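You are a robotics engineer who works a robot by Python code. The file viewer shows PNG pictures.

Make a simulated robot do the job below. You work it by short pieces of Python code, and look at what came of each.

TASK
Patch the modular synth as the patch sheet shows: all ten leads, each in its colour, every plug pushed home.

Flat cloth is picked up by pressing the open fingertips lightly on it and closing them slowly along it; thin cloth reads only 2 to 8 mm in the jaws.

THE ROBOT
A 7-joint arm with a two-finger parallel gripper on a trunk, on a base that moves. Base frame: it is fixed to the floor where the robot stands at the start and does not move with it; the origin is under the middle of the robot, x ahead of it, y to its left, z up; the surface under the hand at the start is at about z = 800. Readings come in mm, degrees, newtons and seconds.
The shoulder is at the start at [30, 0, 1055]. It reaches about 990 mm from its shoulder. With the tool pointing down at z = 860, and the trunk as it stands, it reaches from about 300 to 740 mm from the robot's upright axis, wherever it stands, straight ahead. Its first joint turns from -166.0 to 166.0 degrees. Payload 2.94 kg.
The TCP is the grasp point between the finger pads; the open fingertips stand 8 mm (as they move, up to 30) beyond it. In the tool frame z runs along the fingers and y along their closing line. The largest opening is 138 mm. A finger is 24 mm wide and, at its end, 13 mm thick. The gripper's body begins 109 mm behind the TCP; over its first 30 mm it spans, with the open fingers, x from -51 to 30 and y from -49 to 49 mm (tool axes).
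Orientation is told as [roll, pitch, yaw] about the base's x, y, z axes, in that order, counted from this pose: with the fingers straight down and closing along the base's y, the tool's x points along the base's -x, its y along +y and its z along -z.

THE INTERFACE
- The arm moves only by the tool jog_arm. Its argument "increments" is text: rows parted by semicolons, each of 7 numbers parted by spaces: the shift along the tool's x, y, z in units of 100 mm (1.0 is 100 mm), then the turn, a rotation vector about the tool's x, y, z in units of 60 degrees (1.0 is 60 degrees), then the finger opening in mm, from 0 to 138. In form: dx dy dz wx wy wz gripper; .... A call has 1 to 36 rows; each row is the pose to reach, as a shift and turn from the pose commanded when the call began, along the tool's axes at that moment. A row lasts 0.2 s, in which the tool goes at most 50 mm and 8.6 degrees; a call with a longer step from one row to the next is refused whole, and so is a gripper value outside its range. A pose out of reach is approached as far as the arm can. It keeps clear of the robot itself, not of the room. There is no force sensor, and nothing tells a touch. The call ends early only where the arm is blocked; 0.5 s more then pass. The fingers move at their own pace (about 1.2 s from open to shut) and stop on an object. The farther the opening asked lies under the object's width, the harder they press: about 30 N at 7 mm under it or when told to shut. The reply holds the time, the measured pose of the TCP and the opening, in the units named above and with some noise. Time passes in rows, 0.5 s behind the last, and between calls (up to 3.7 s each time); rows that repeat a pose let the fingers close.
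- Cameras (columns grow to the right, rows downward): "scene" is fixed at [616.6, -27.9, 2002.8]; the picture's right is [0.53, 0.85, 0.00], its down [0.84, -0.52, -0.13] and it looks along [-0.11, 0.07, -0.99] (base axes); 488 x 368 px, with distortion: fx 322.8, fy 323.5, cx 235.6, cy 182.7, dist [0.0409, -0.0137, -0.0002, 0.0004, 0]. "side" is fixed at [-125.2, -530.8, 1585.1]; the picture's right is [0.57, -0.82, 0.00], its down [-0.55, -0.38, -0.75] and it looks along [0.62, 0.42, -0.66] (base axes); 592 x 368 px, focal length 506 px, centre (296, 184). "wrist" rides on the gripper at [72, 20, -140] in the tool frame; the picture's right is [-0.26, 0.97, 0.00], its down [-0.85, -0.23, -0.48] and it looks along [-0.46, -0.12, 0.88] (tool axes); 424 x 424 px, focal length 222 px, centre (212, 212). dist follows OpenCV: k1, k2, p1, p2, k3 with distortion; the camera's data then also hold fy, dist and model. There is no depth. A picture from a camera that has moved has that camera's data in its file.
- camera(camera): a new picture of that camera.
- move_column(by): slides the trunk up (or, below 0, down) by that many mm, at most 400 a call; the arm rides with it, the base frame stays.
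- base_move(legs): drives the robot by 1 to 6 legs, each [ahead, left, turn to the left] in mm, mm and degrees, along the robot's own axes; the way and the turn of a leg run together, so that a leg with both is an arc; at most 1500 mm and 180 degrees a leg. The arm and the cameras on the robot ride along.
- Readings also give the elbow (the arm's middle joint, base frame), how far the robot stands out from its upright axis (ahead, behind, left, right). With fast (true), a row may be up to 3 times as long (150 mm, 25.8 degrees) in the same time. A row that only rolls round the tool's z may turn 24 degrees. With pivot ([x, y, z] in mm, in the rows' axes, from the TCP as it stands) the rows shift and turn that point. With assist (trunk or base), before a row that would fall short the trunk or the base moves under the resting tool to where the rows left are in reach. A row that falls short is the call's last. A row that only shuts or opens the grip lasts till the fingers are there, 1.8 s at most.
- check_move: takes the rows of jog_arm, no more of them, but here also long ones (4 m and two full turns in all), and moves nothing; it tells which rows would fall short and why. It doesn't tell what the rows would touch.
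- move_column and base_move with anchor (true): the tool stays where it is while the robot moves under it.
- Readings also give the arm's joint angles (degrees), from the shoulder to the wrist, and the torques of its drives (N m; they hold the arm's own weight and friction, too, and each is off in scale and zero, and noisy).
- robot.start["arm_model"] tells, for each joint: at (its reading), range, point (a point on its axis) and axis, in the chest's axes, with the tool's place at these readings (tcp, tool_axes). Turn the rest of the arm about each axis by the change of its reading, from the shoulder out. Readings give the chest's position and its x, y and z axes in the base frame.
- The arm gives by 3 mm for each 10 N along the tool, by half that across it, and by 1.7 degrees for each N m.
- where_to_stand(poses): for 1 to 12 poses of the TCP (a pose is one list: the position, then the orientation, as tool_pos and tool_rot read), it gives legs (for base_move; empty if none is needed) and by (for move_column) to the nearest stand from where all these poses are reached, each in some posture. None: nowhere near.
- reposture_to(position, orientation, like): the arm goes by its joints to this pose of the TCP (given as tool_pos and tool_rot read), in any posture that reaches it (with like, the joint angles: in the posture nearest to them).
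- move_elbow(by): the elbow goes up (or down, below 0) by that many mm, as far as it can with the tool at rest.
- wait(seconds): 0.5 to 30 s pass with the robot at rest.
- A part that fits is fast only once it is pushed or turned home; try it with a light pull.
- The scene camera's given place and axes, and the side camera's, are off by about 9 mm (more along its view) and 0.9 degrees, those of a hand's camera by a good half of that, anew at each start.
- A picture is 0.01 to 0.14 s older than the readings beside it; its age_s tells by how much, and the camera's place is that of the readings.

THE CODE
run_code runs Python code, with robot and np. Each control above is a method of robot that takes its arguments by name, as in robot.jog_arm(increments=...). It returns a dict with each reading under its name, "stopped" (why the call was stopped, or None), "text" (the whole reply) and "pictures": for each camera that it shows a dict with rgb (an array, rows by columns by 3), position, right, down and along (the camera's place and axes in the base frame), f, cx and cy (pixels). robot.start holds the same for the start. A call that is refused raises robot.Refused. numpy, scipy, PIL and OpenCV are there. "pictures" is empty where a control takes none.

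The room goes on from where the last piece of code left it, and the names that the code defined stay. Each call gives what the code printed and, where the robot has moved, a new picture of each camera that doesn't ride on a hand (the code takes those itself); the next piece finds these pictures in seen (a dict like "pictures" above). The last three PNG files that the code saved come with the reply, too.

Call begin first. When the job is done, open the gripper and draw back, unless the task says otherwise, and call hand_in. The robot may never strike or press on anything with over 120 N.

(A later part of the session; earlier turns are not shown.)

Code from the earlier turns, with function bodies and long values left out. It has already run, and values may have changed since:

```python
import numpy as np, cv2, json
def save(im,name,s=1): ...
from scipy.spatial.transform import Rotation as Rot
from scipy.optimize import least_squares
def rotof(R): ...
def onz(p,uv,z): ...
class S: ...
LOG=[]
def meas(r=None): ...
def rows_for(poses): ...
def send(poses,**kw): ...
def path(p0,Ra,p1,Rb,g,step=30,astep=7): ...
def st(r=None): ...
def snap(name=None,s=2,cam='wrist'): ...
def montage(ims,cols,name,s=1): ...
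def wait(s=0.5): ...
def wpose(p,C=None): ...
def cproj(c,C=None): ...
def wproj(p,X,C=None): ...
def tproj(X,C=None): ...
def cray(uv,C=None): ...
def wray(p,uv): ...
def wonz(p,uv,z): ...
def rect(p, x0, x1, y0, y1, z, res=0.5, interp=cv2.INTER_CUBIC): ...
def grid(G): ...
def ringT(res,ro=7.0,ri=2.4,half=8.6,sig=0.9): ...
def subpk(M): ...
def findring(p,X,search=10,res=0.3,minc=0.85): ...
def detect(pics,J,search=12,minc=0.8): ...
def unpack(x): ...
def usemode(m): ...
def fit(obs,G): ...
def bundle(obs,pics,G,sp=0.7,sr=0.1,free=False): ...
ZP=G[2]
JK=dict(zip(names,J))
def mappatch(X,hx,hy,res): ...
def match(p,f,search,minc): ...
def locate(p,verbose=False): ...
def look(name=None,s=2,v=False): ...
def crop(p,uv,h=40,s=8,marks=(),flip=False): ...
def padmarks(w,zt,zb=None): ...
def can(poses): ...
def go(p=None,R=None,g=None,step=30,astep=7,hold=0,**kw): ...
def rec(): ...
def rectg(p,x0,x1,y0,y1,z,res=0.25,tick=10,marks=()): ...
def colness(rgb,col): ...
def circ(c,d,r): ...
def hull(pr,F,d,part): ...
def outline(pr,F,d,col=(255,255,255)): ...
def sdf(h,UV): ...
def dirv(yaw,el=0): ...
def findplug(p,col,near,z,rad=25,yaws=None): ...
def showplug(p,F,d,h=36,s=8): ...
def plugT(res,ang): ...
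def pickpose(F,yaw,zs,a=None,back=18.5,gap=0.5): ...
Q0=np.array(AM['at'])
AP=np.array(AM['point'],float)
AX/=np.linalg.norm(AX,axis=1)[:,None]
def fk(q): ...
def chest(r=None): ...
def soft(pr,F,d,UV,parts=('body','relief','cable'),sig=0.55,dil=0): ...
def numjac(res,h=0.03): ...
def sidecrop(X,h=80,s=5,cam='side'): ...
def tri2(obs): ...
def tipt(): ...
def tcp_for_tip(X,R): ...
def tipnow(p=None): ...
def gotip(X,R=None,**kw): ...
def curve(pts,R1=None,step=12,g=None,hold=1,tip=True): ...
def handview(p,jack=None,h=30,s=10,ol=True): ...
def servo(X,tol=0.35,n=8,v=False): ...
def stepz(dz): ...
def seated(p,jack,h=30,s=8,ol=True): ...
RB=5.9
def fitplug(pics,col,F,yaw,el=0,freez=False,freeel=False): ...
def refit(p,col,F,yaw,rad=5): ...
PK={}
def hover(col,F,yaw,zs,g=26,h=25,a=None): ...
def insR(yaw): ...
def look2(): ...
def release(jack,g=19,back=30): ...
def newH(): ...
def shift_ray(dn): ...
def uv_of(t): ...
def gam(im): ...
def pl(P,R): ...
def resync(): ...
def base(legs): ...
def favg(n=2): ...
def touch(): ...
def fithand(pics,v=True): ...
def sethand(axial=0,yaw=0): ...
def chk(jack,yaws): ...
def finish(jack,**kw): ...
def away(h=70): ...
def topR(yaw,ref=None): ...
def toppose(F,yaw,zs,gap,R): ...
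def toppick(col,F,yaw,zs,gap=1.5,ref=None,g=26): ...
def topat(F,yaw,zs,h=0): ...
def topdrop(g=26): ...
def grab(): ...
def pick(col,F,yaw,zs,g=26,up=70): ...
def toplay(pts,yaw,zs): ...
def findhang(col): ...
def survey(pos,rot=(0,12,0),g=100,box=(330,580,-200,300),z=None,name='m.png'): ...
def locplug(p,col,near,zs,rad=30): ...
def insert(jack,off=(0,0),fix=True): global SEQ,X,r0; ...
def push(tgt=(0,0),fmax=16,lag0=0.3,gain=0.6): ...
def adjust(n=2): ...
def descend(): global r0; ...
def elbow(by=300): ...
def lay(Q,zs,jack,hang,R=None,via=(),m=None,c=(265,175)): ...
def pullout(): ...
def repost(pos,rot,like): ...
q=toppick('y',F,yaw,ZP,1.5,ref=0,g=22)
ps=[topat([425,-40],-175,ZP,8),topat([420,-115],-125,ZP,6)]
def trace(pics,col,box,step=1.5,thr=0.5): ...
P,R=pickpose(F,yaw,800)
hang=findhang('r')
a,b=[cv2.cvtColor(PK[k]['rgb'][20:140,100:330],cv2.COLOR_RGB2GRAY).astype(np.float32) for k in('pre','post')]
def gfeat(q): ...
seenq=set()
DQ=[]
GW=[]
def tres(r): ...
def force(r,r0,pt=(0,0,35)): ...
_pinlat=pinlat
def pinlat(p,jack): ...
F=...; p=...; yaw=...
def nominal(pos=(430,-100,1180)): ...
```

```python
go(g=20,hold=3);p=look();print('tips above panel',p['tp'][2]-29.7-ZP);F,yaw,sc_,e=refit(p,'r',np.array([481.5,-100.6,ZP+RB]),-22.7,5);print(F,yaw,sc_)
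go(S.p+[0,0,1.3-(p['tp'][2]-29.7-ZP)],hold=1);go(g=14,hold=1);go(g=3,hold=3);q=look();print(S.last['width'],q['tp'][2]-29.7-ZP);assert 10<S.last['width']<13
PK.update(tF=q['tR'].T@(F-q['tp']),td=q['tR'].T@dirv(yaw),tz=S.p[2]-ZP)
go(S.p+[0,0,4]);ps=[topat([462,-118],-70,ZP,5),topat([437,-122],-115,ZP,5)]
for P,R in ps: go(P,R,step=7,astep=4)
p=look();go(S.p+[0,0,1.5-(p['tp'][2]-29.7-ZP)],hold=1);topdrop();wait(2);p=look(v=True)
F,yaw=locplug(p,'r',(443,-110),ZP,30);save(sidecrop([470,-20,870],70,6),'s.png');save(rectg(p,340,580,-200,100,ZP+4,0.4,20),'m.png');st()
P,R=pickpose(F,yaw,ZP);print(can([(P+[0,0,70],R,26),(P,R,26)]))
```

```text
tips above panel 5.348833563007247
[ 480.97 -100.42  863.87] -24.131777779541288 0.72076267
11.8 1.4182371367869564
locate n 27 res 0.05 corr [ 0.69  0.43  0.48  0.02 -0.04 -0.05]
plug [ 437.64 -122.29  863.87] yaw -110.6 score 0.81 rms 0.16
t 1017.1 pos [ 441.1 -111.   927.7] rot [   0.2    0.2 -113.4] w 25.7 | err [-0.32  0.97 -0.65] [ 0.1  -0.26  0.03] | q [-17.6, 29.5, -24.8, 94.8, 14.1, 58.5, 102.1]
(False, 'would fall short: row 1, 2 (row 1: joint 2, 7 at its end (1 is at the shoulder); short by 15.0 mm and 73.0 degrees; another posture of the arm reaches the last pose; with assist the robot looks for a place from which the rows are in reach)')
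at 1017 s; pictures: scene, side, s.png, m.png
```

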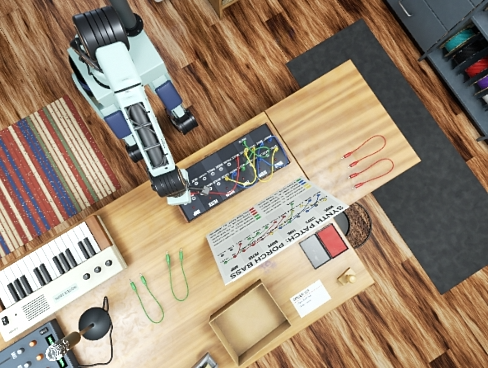

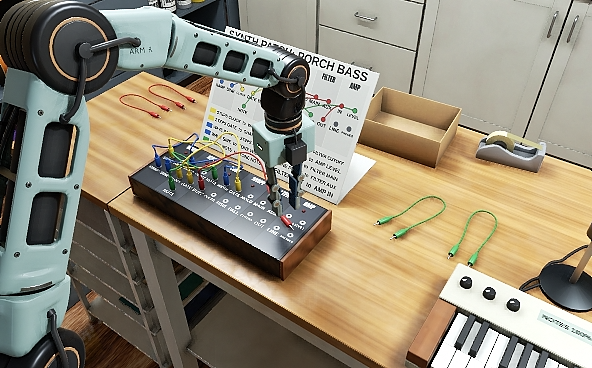

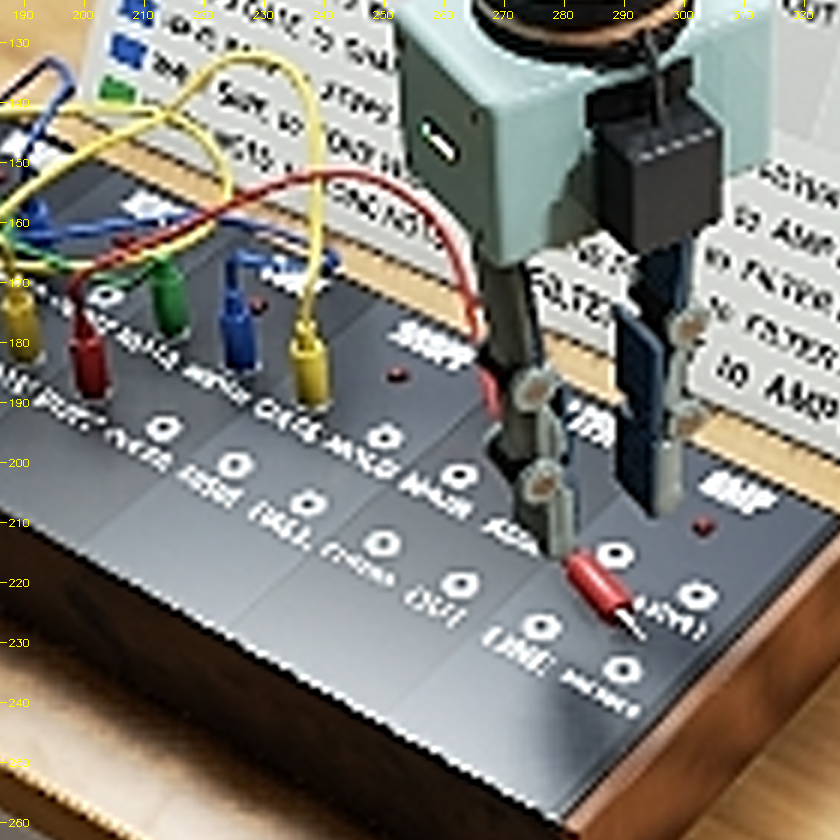

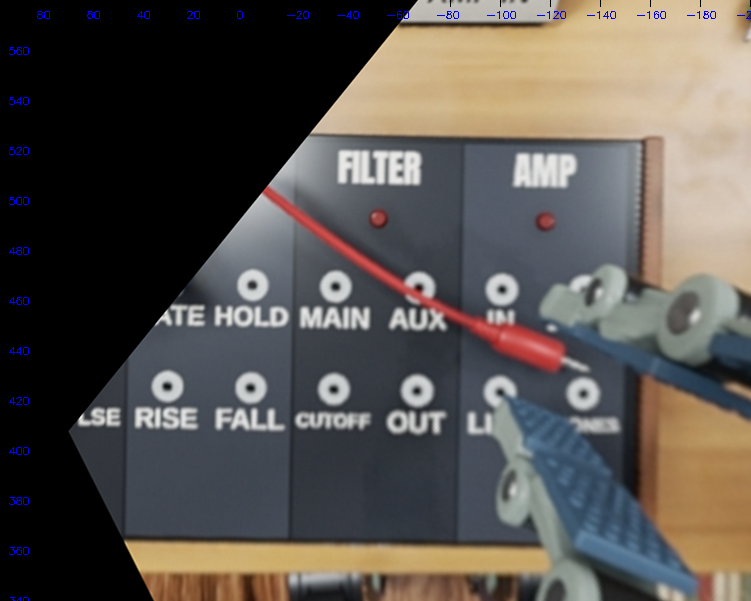

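```python
import inspect
print(S.p,rotof(S.R),S.g,F,yaw)
```

```text
[ 441.42 -111.97  928.35] [   0.      0.   -113.44] 26 [ 437.64 -122.29  863.87] -110.56788148687473
at 1017 s; pictures: none, as the robot has not moved
```

```python
go(S.p+[0,0,110],g=26)
go([420,-130,1050],[0,0,-50]);go([410,-140,1050],[0,10,0]);st()
p=survey([400,-90,1030],(0,15,0),g=60)
F,yaw=locplug(p,'r',F[:2]-13*dirv(yaw)[:2],ZP)
save(p['rgb'],'w.png',2)
```

```text
t 1022.8 pos [ 411.7 -140.5 1050.2] rot [ 0.2 10.1  0. ] w 25.7 | err [ 1.7 -0.5  0.2] [ 0.2   0.1  -0.03] | q [-1.5, 25.0, -8.1, 79.1, 2.6, 86.3, -6.2]
locate n 23 res 0.07 corr [ 0.31  0.35  0.01  0.07  0.   -0.15]
plug [ 437.36 -121.86  863.87] yaw -110.1 score 0.74 rms 0.17
at 1024 s; pictures: scene, side, m.png, w.png
```

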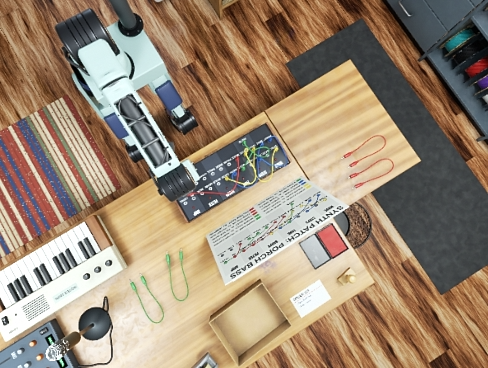

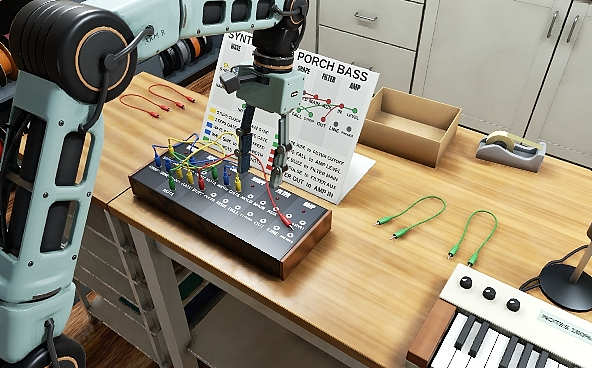

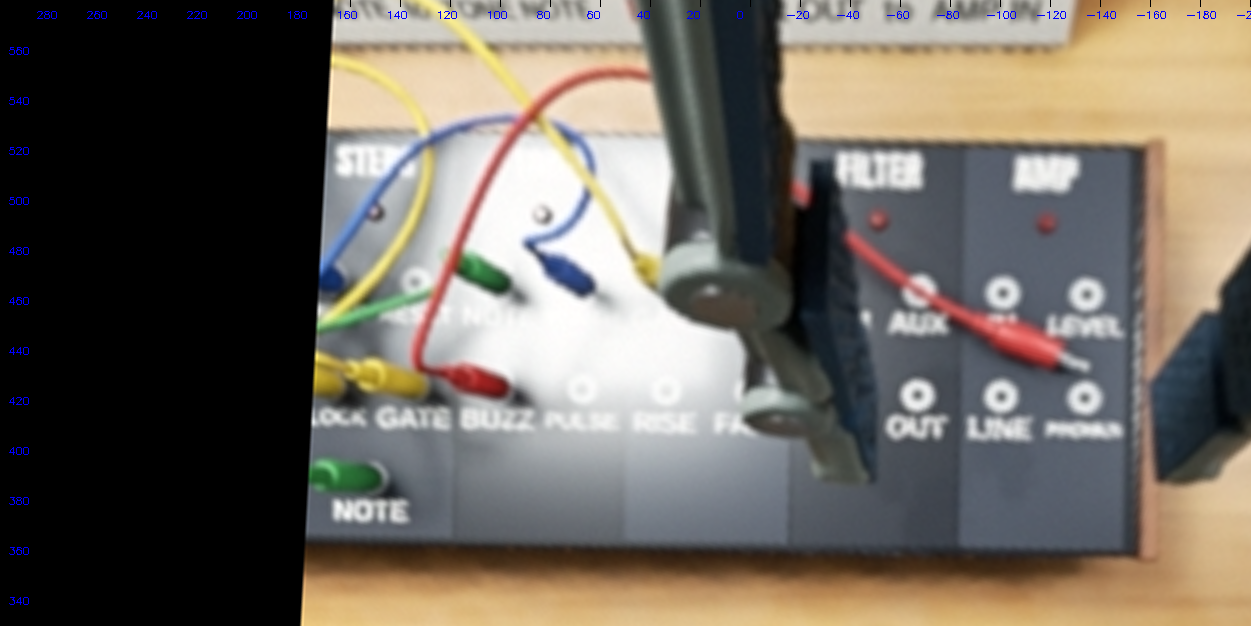

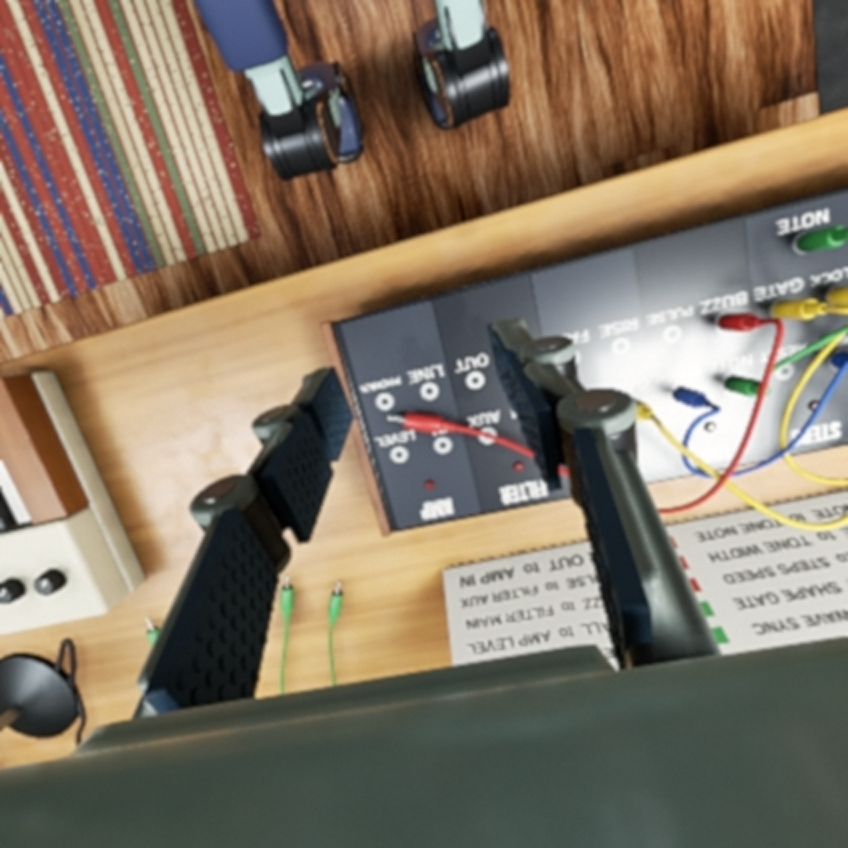

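```python
go([420,-130,1060],[0,15,45],g=26)
P,R=pickpose(F,yaw,ZP);print(P,can([(P+[0,0,70],R,26),(P,R,26)]))
pick('r',F,yaw,ZP)
```

```text
[448.9  -90.26 885.53] (True, 'every row is in reach')
hover [ 437.68 -121.45  863.87] yaw -110.8 score 0.84 rms 0.15 6 vis-cmd [-0.13  1.14 -2.55]
touch 5: corner-zs 1.15 Ft [ 4.91  0.23 39.66] dt [0.64 0.01 0.77] back 18.4 score 0.78 rms 0.20 F [-0.13 -0.53  2.75] loc 11
width 11.9 F [ 0.22 -0.   -0.29]
hand fit: axial 1.11 yaw 0.47 tip y -0.02 rms 1.38
t 1037.7 pos [449.8 -91.4 904.2] rot [-0.1 50.  68.4] w 11.9 | err [-0.45 -1.41 -1.11] [-0.02 -0.06  0.13] | q [-19.9, 55.1, -1.9, 66.3, -34.3, 94.7, -41.1]
at 1038 s; pictures: scene, side, c.png
```

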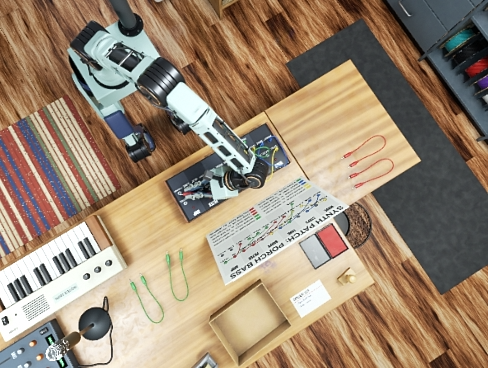

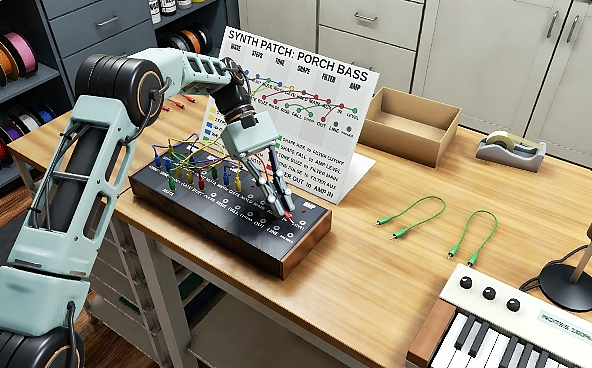

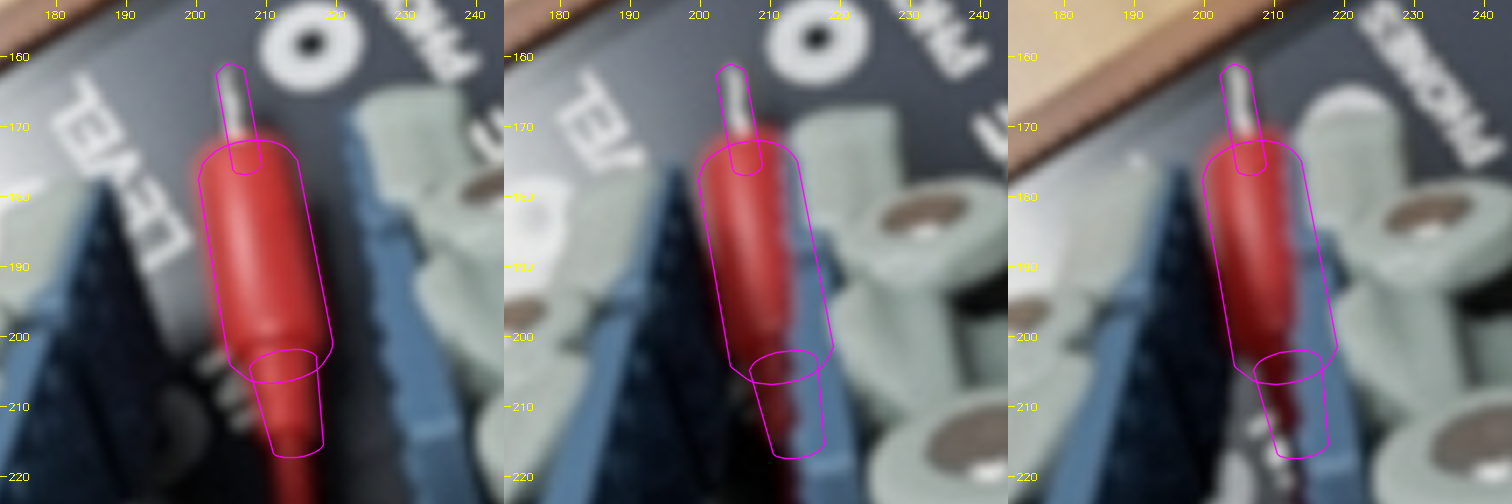

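```python
chk('A8',[45,60,70])
X=JK['A8'];ss=[]
curve([[455,-105,915],[485,-75,925]],insR(60),step=6);ss.append(sidecrop([450,0,900],90,4))
curve([[505,-35,915],[495,-25,900],X+[0,0,22]],step=6);wait(0.5);ss.append(sidecrop([450,0,900],90,4))
p=look(v=True);st();save(p['rgb'],'w.png',2);save(gam(handview(p,'A8')),'c.png');montage(ss,2,'s.png')
```

```text
A8 45 every row is in reach
A8 60 every row is in reach
A8 70 every row is in reach
locate n 37 res 0.10 corr [-1.18 -0.51  0.73 -0.01  0.    0.1 ]
t 1045.8 pos [454.7 -51.4 926.6] rot [ -0.6 -39.7  60.2] w 11.9 | err [ 0.48  0.73 -0.97] [-0.17 -0.09 -0.18] | q [36.0, 27.3, 28.4, 112.2, 43.3, 37.3, -105.4]
at 1046 s; pictures: scene, side, w.png, c.png, s.png
```

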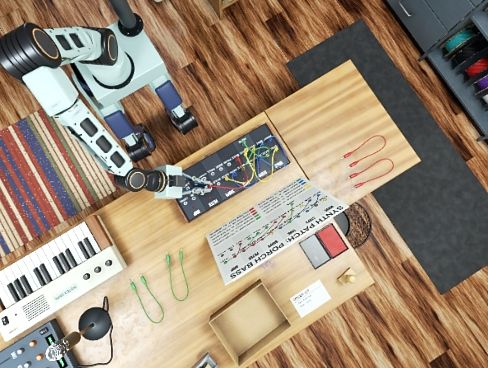

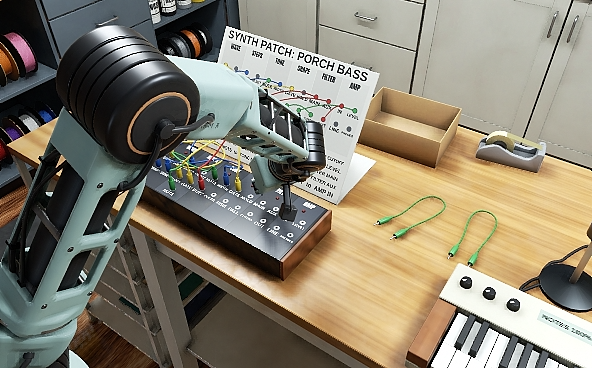

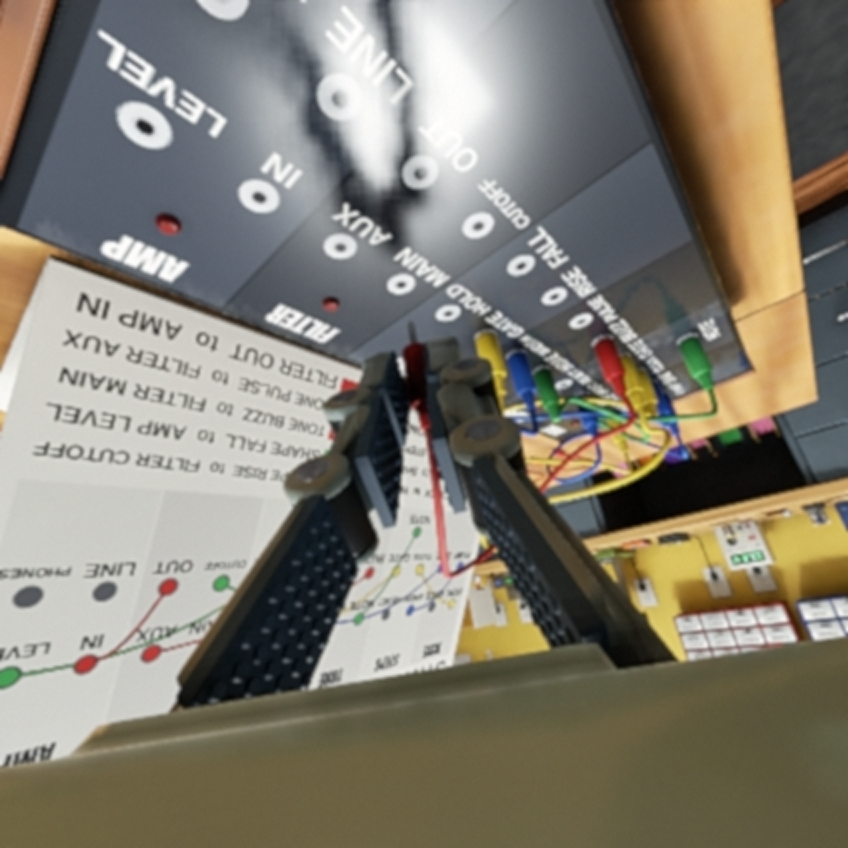

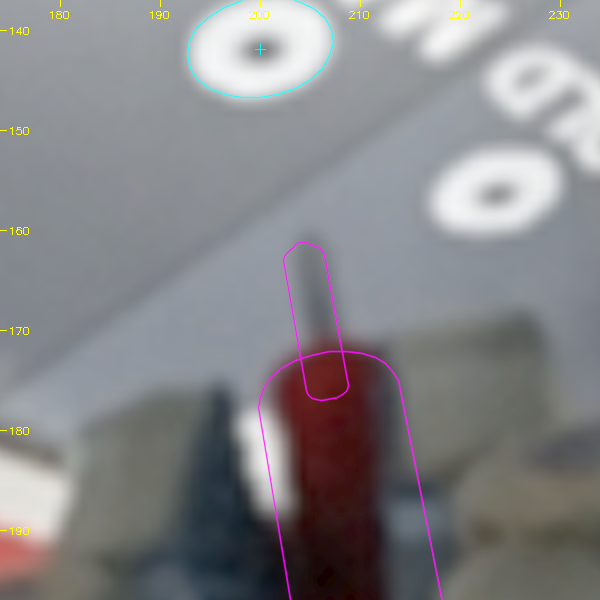

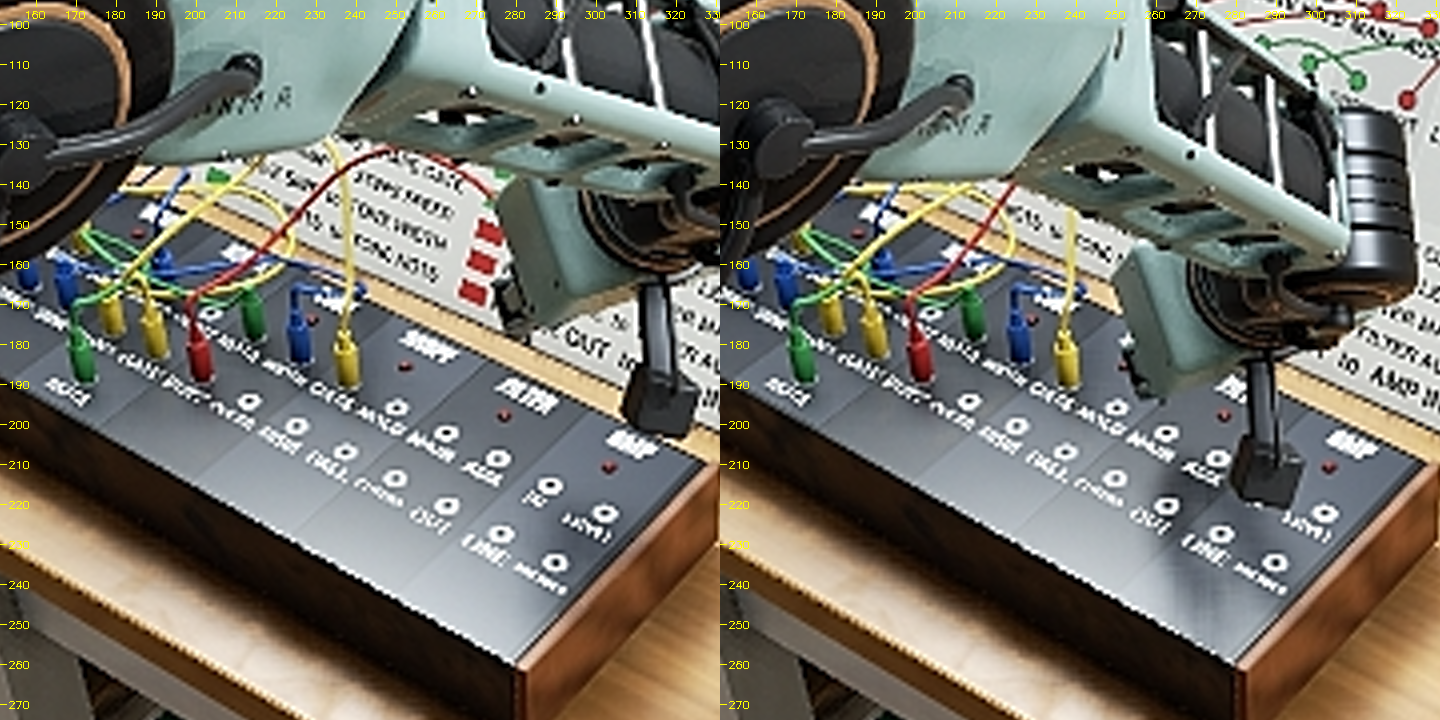

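```python
sethand(0.4,0.3)
print(finish('A8'))
```

```text
pin lateral 0.89 dip 128 [ 0.65 -0.85  1.66] n 33
after fix (np.float64(-0.2025971979369065), np.float64(140.7637422349718)) [-0.36  0.13  1.55]
entry [[-0.3, 0.2, 0.4, -0.5, 0.1], [-0.4, 0.4, -1.0, 0.5, -0.5], [-0.3, 0.3, -1.8, 1.2, -0.4], [-0.4, 0.4, -2.3, 2.0, -0.1], [-0.4, 0.4, -2.5, 3.0, 0.4], [-0.4, 0.4, -3.6, 3.3, 0.1]]
u -0.3 -0.3 -0.3 -0.3 -0.3 -0.3 -0.3 -0.3 -0.3 -0.3 -0.3 -0.2 -0.2 -0.2 -0.1 0.1
v 0.4 0.4 0.4 0.4 0.4 0.4 0.4 0.4 0.4 0.4 0.4 0.4 0.4 0.4 0.4 0.4
depth -5.0 -6.3 -6.4 -6.4 -6.9 -7.7 -8.0 -8.6 -8.9 -11.3 -11.7 -12.2 -12.5 -13.0 -13.0 -13.0
Fz 3 3 4 3 5 8 9 10 11 10 8 9 10 13 16 18
last [  0.13   0.4  -13.02  -3.65   4.02  18.23   6.72] w 11.9 OK
after release F [-0.41  0.35  0.02]
True
at 1062 s; pictures: scene, side, c.png, w.png
```

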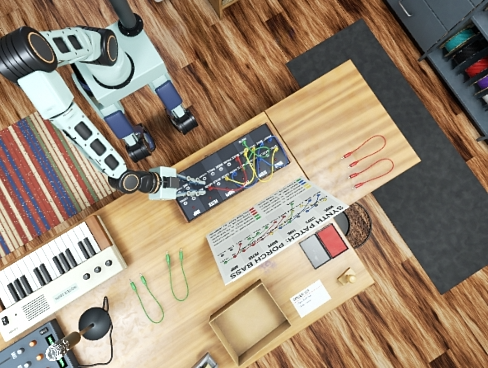

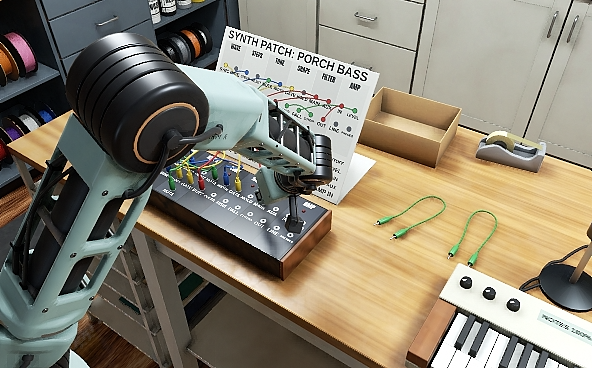

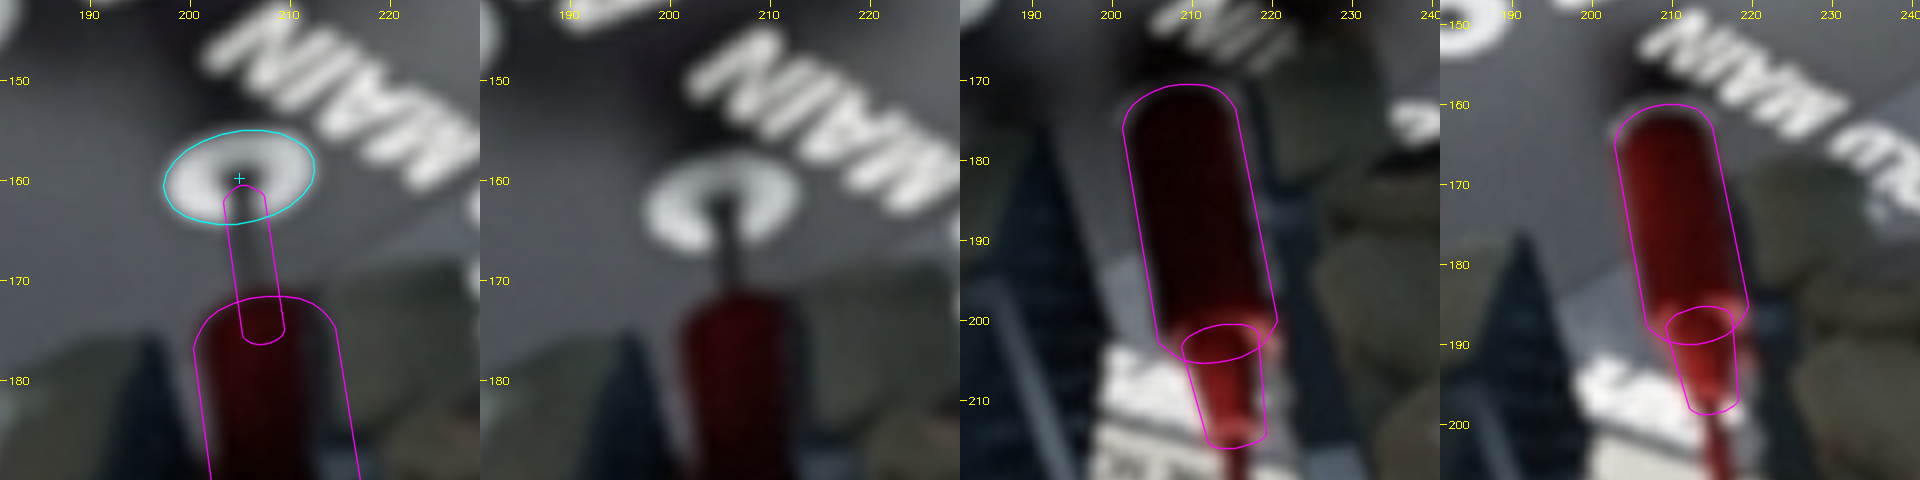

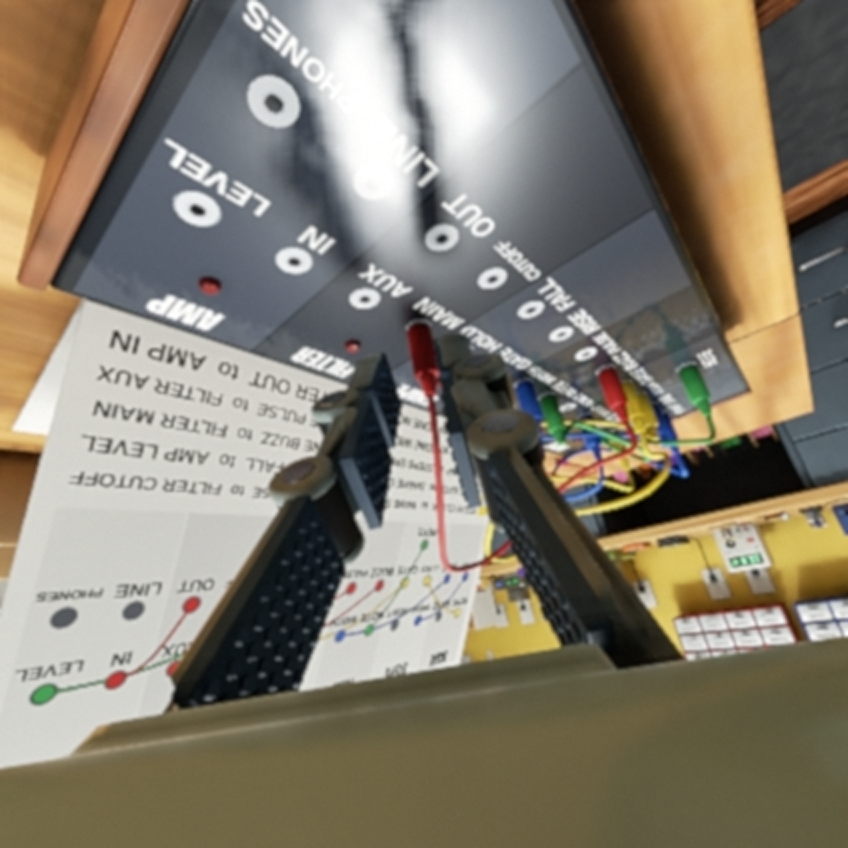

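```python
away(110);go([400,-100,1100],[0,0,20])
nominal((400,-100,1150))
p=survey([380,0,1080],(0,15,0),g=100)
for Fq in [(621,457),(661,456),(697,432),(738,426)]:
    P,R=pickpose(Fq,-90,800);
    r=robot.where_to_stand(poses=[[*P,*rotof(R)],[*(P+[0,0,70]),*rotof(R)]]);print(Fq,P,r['text'])
print(S.last['text'])
save(sidecrop([450,30,900],90,5),'s.png')
```

```text
t 1068.8 pos [ 400.8  -98.7 1149.9] rot [0.  0.  0.1] w 25.6 | err [ 0.8  1.3 -0.1] [0.  0.  0.1] | q [-0.6, 13.9, -0.2, 77.8, 0.2, 88.4, 0.6]
None
locate n 34 res 0.08 corr [ 0.76 -0.95 -0.69 -0.07 -0.03 -0.02]
(621, 457) [621.   490.64 827.57] legs: [[150.0, 975.0, 0.0]]
by: 0.0
(661, 456) [661.   489.64 827.57] legs: [[225.0, 1050.0, 0.0]]
by: 0.0
(697, 432) [697.   465.64 827.57] legs: [[375.0, 1125.0, 0.0]]
by: 0.0
(738, 426) [738.   459.64 827.57] legs: [[375.0, 1125.0, 0.0]]
by: 0.0
clock: 1070.3
tool_pos: [379.3, 0.2, 1076.7]
tool_rot: [0.1, 14.9, 0.1]
width: 99.6
joint angles: [-8.7, 24.5, 3.6, 76.1, 1.7, 94.0, 12.3]
joint torques: [-0.57, -18.95, 0.03, -8.95, 0.39, 0.62, -0.11]
elbow: [108.5, -76.1, 1369.9]
joints allow a turn about the tool's z of: [170.0, -220.0]
trunk travel left (down, up): [-276.0, 178.0]
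robot x, y, heading: [-98.5, -106.9, 0.2]
stands out: [600.0, 283.0, 283.0, 283.0]
chest position: [-100.0, -106.1, 1056.1]
chest axes: [[1.0, 0.0062, -0.0001], [-0.0062, 1.0, -0.0001], [0.0001, 0.0001, 1.0]]
at 1070 s; pictures: scene, side, m.png, s.png
```

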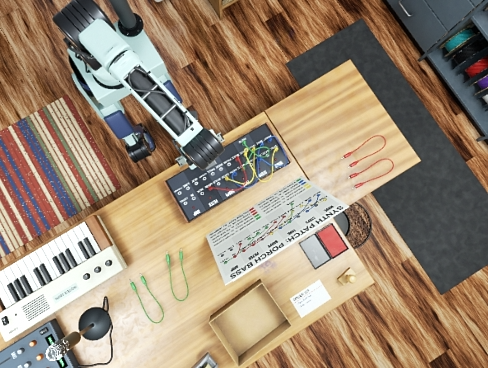

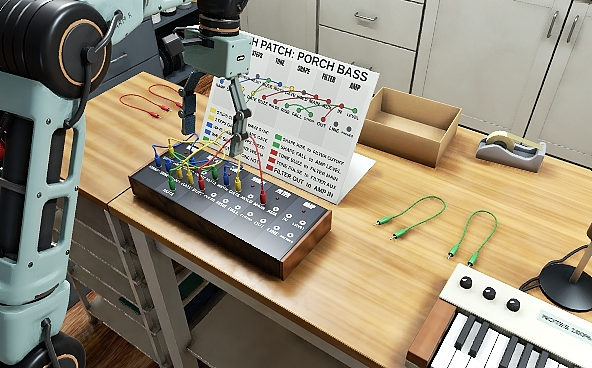

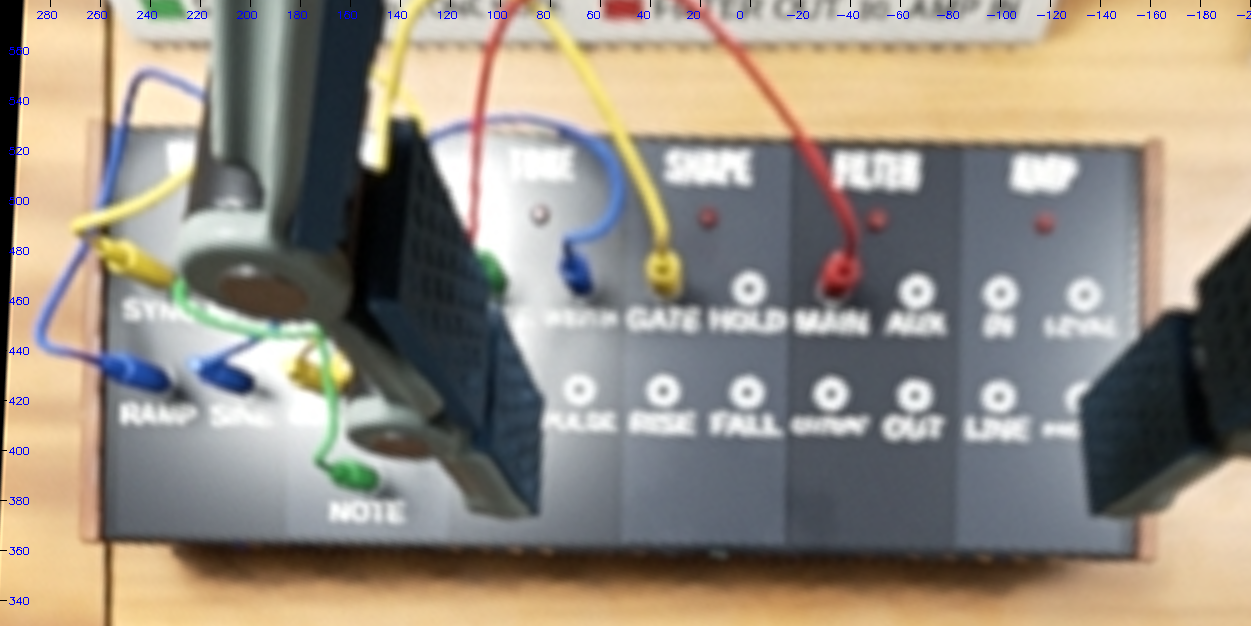

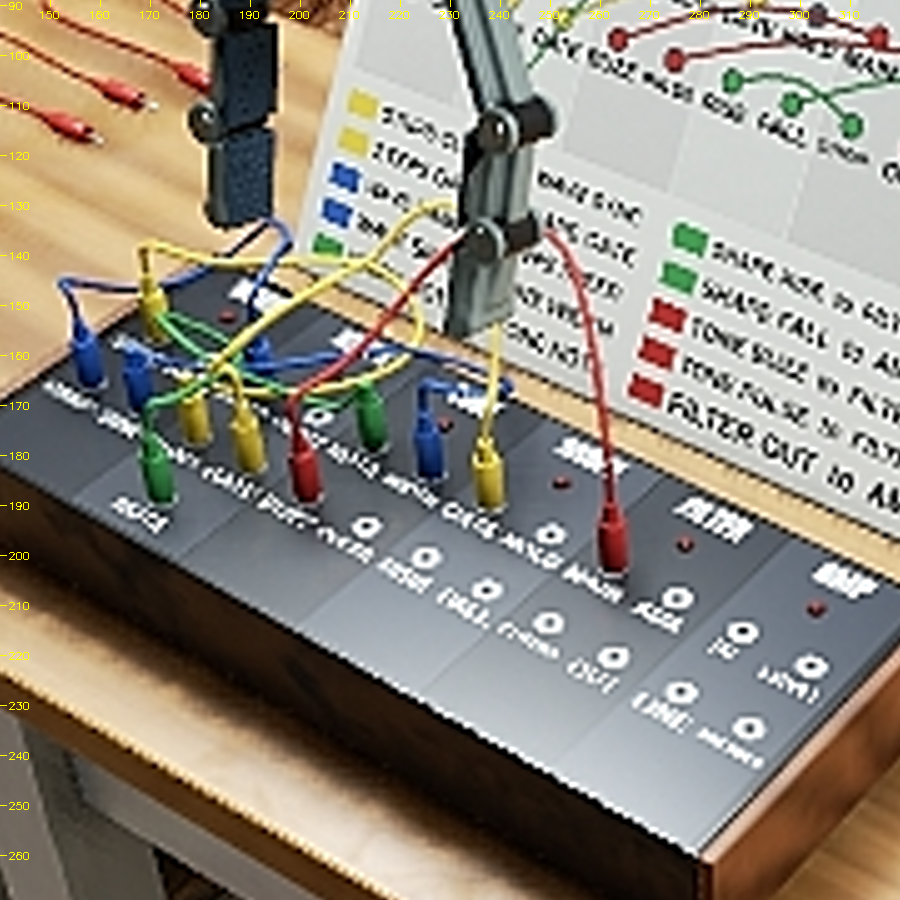

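```python
RNG=np.array(robot.start['arm_model']['range'])
def ik(P,R,b,q0=(0,30,0,75,0,80,0),cz=1056):
    Rb=Rot.from_euler('z',b[2] if len(b)>2 else 0,degrees=True).as_matrix();Pc=Rb.T@(np.array(P)-[b[0],b[1],cz]);Rc=Rb.T@R
    def res(q):
        p,Rr,_,_=fk(q);return np.r_[(p-Pc),Rot.from_matrix(Rr.T@Rc).as_rotvec()*300,q[2]*0.003]
    s=least_squares(res,np.array(q0,float),bounds=(RNG[:,0]+1,RNG[:,1]-1));return np.round(s.x),round(np.linalg.norm(res(s.x)[:6]),1)
for Fq in [(621,457),(697,432)]:
    P,R=pickpose(Fq,-90,800)
    for b in [(0,450),(0,550),(0,650),(0,750)]:
        print(Fq,b,*ik(P,R,b,(0,50,0,60,-40,90,-60)))
```

```text
(621, 457) (0, 450) [-23.  64.   0.  62. -45.  82. -49.] 0.0
(621, 457) (0, 550) [-14.  59.   0.  73. -51.  73. -49.] 0.0
(621, 457) (0, 650) [ -5.  57.   0.  78. -57.  66. -51.] 0.0
(621, 457) (0, 750) [  5.  57.  -0.  78. -62.  60. -55.] 0.0
(697, 432) (0, 450) [-19.  81.   0.  28. -47.  92. -64.] 0.0
(697, 432) (0, 550) [-11.  72.   0.  46. -50.  80. -62.] 0.0
(697, 432) (0, 650) [ -2.  69.   0.  51. -53.  72. -64.] 0.0
(697, 432) (0, 750) [  7.  70.   0.  50. -56.  67. -70.] 0.0
at 1070 s; pictures: none, as the robot has not moved
```

```python
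go([350,-100,1180],[0,0,0],g=100)
base([[40,690,0]])
p=survey([600,500,1020],(0,0,0),g=100,box=(540,820,360,680),z=805)
save(p['rgb'],'w.png',2)
```

```text
None [-66.4, 584.0, 0.3] [382.7, 593.6, 1176.3] [-0.1, 0.0, 0.1] [-65.4, 587.6, 1055.6]
locate: too few 0
at 1082 s; pictures: scene, side, m.png, w.png
```

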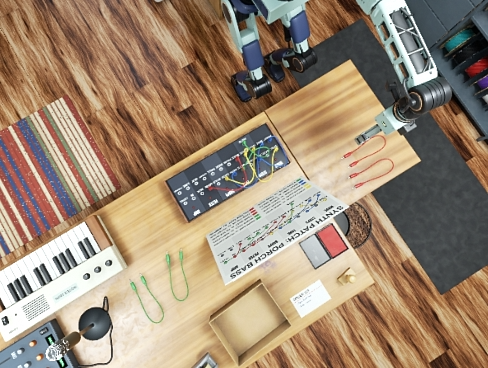

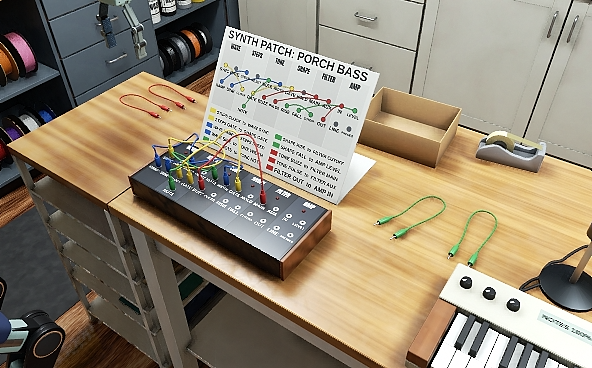

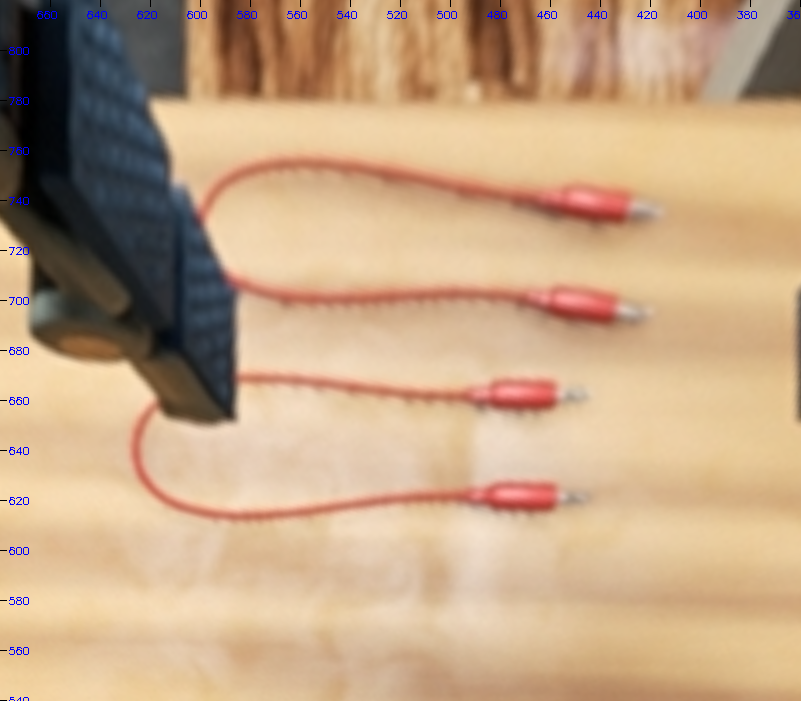

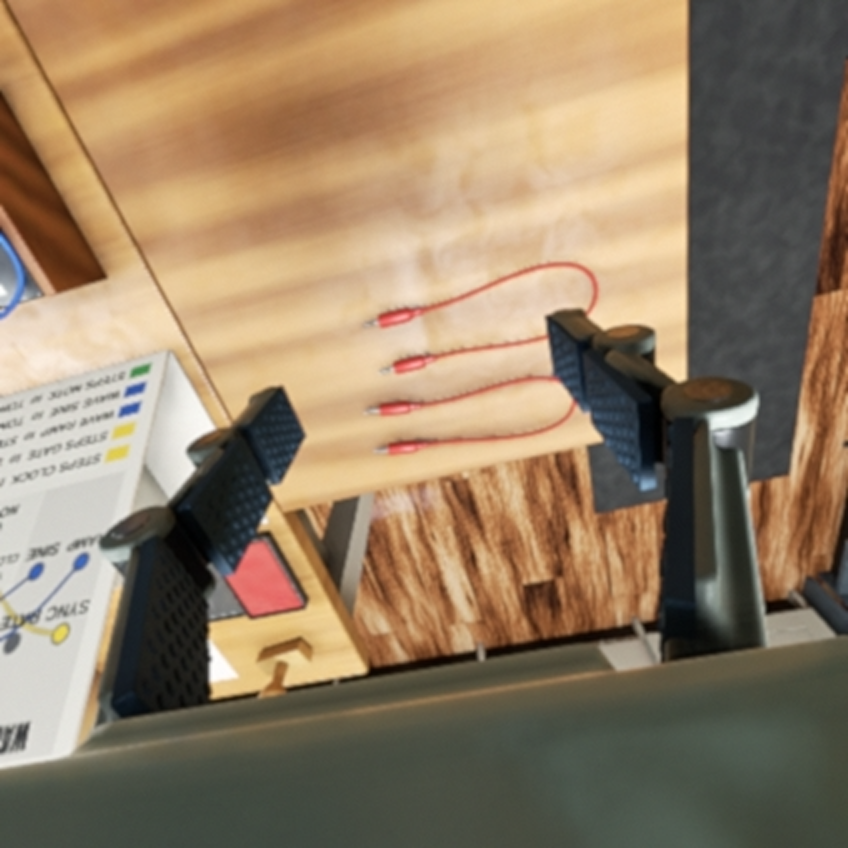

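```python
F,yaw=locplug(p,'r',(621,470),800,15)
F3,yaw3=locplug(p,'r',(698,447),800,12)
go([560,560,1020],[0,20,45],g=26)
for f_,y_ in((F,yaw),(F3,yaw3)):
    P,R=pickpose(f_,y_,800);print(P,can([(P+[0,0,70],R,26),(P,R,26)]),ik(P,R,(-66,586),(0,50,0,60,-40,90,-60)))
s_=seen['scene'];print(onz(s_,(268,113),800),onz(s_,(350,60),800),onz(s_,(420,160),800),onz(s_,(97,213),800))
```

```text
plug [620.79 458.32 805.9 ] yaw -89.8 score 0.56 rms 0.19
plug [695.31 434.75 805.9 ] yaw -93.6 score 0.57 rms 0.15
[620.69 491.96 827.57] (True, 'every row is in reach') (array([-10.,  69.,   0.,  52., -51.,  77., -60.]), np.float64(0.0))
[697.4  468.33 827.57] (False, 'would fall short: row 1, 2 (row 1: joint 6 at its end (1 is at the shoulder); short by 166.0 mm and 41.0 degrees; no clear posture reaches the last pose from here; it does with the base 100.0 mm ahead and 0.0 to the left; it does with the tool turned by [-1.0, -19.0, 23.0] degrees about the base axes; with assist the robot looks for a place from which the rows are in reach)') (array([ -5.,  89.,  19.,  11., -69.,  90., -75.]), np.float64(29.9))
[323.89 300.85 800.  ] [313.89 685.7  800.  ] [779.05 683.57 800.  ] [ 313.09 -441.02  800.  ]
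at 1084 s; pictures: scene, side
```

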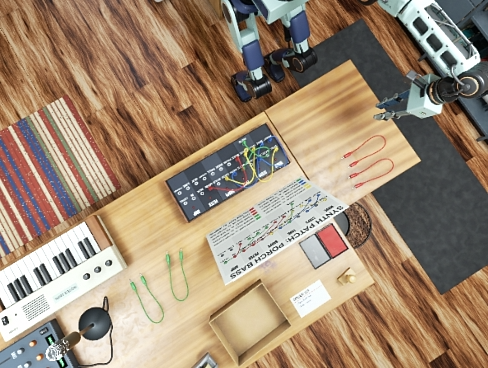

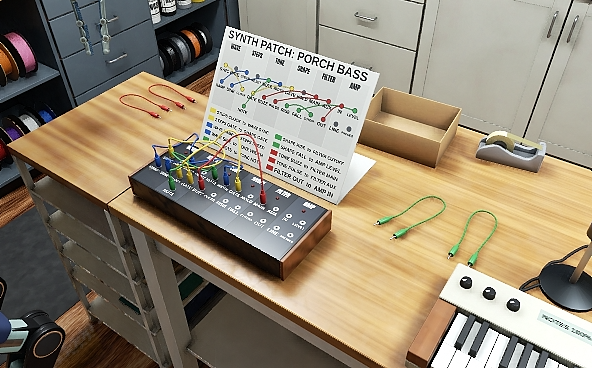

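```python
pick('r',F,yaw,800)
```

```text
hover [620.53 458.97 805.9 ] yaw -91.9 score 0.74 rms 0.17 None vis-cmd [-0.39  0.24  1.13]
touch 4: corner-zs 0.93 Ft [ 5.43  0.71 40.18] dt [0.64 0.   0.77] back 19.1 score 0.76 rms 0.21 F [-0.5  -0.19  2.78] loc None
width 11.6 F [-0.5  -0.32  3.05]
hand fit: axial 1.30 yaw 0.32 tip y -0.10 rms 1.13
t 1095.2 pos [620.3 492.7 847.3] rot [ 0.1 50.  88.9] w 11.6 | err [-0.88 -0.59  1.4 ] [ 0.    0.06 -0.28] | q [-13.6, 67.6, -9.8, 52.0, -41.4, 76.2, -63.7]
at 1095 s; pictures: scene, side, c.png
```

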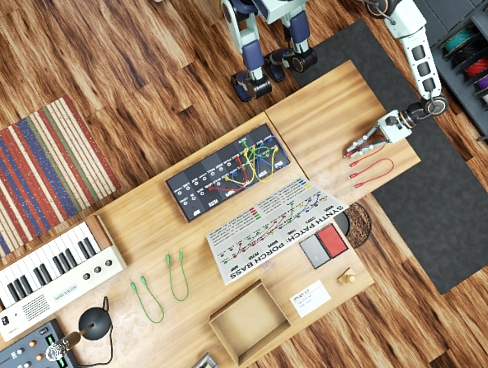

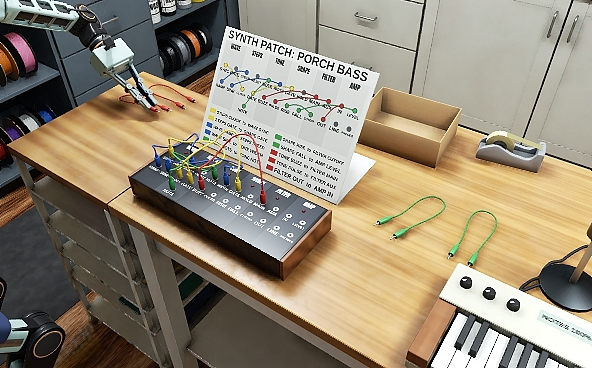

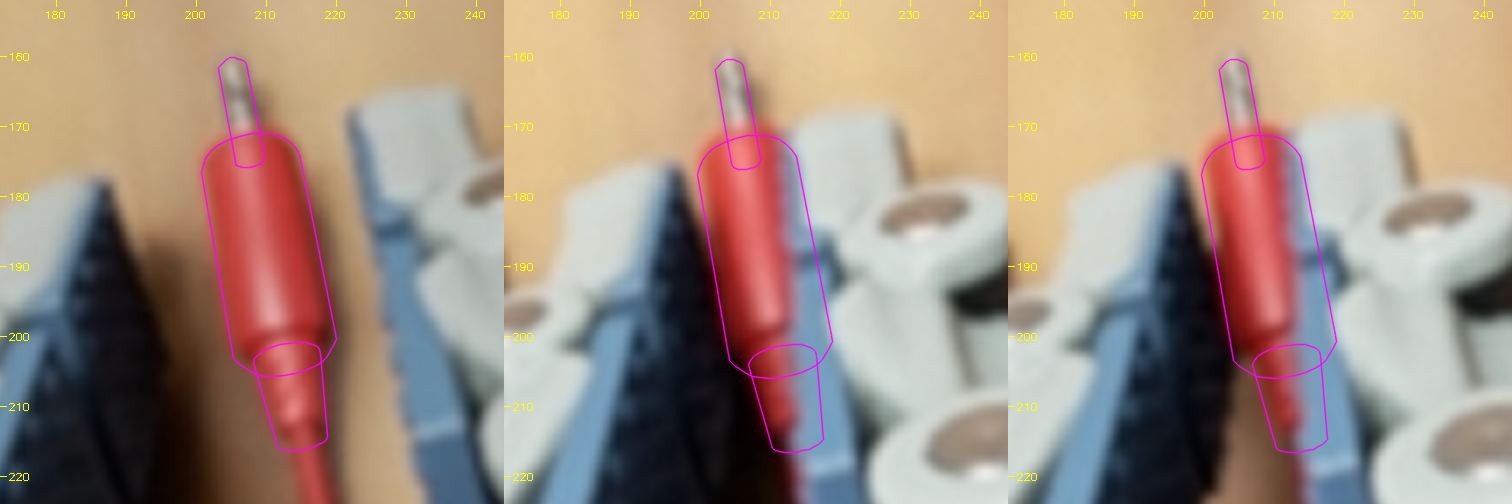

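```python
sethand(0.4,0.3)
curve([[590,465,900],[545,490,1000]],insR(70),step=10)
curve([[500,520,1120],[440,560,1240]],insR(15),step=12);wait(2);st()
hang=findhang('r')
```

```text
t 1108.8 pos [ 419.4  553.9 1292. ] rot [ -0.3 -40.1  15.2] w 11.6 | err [ 0.43 -0.85  3.34] [ 0.09 -0.08  0.01] | q [-20.4, -14.8, -26.9, 94.3, 8.7, 61.6, -24.4]
hang [ 498.  558. 1002.] [  58.   -2. -238.] 0.76
at 1109 s; pictures: scene, side, s.png
```

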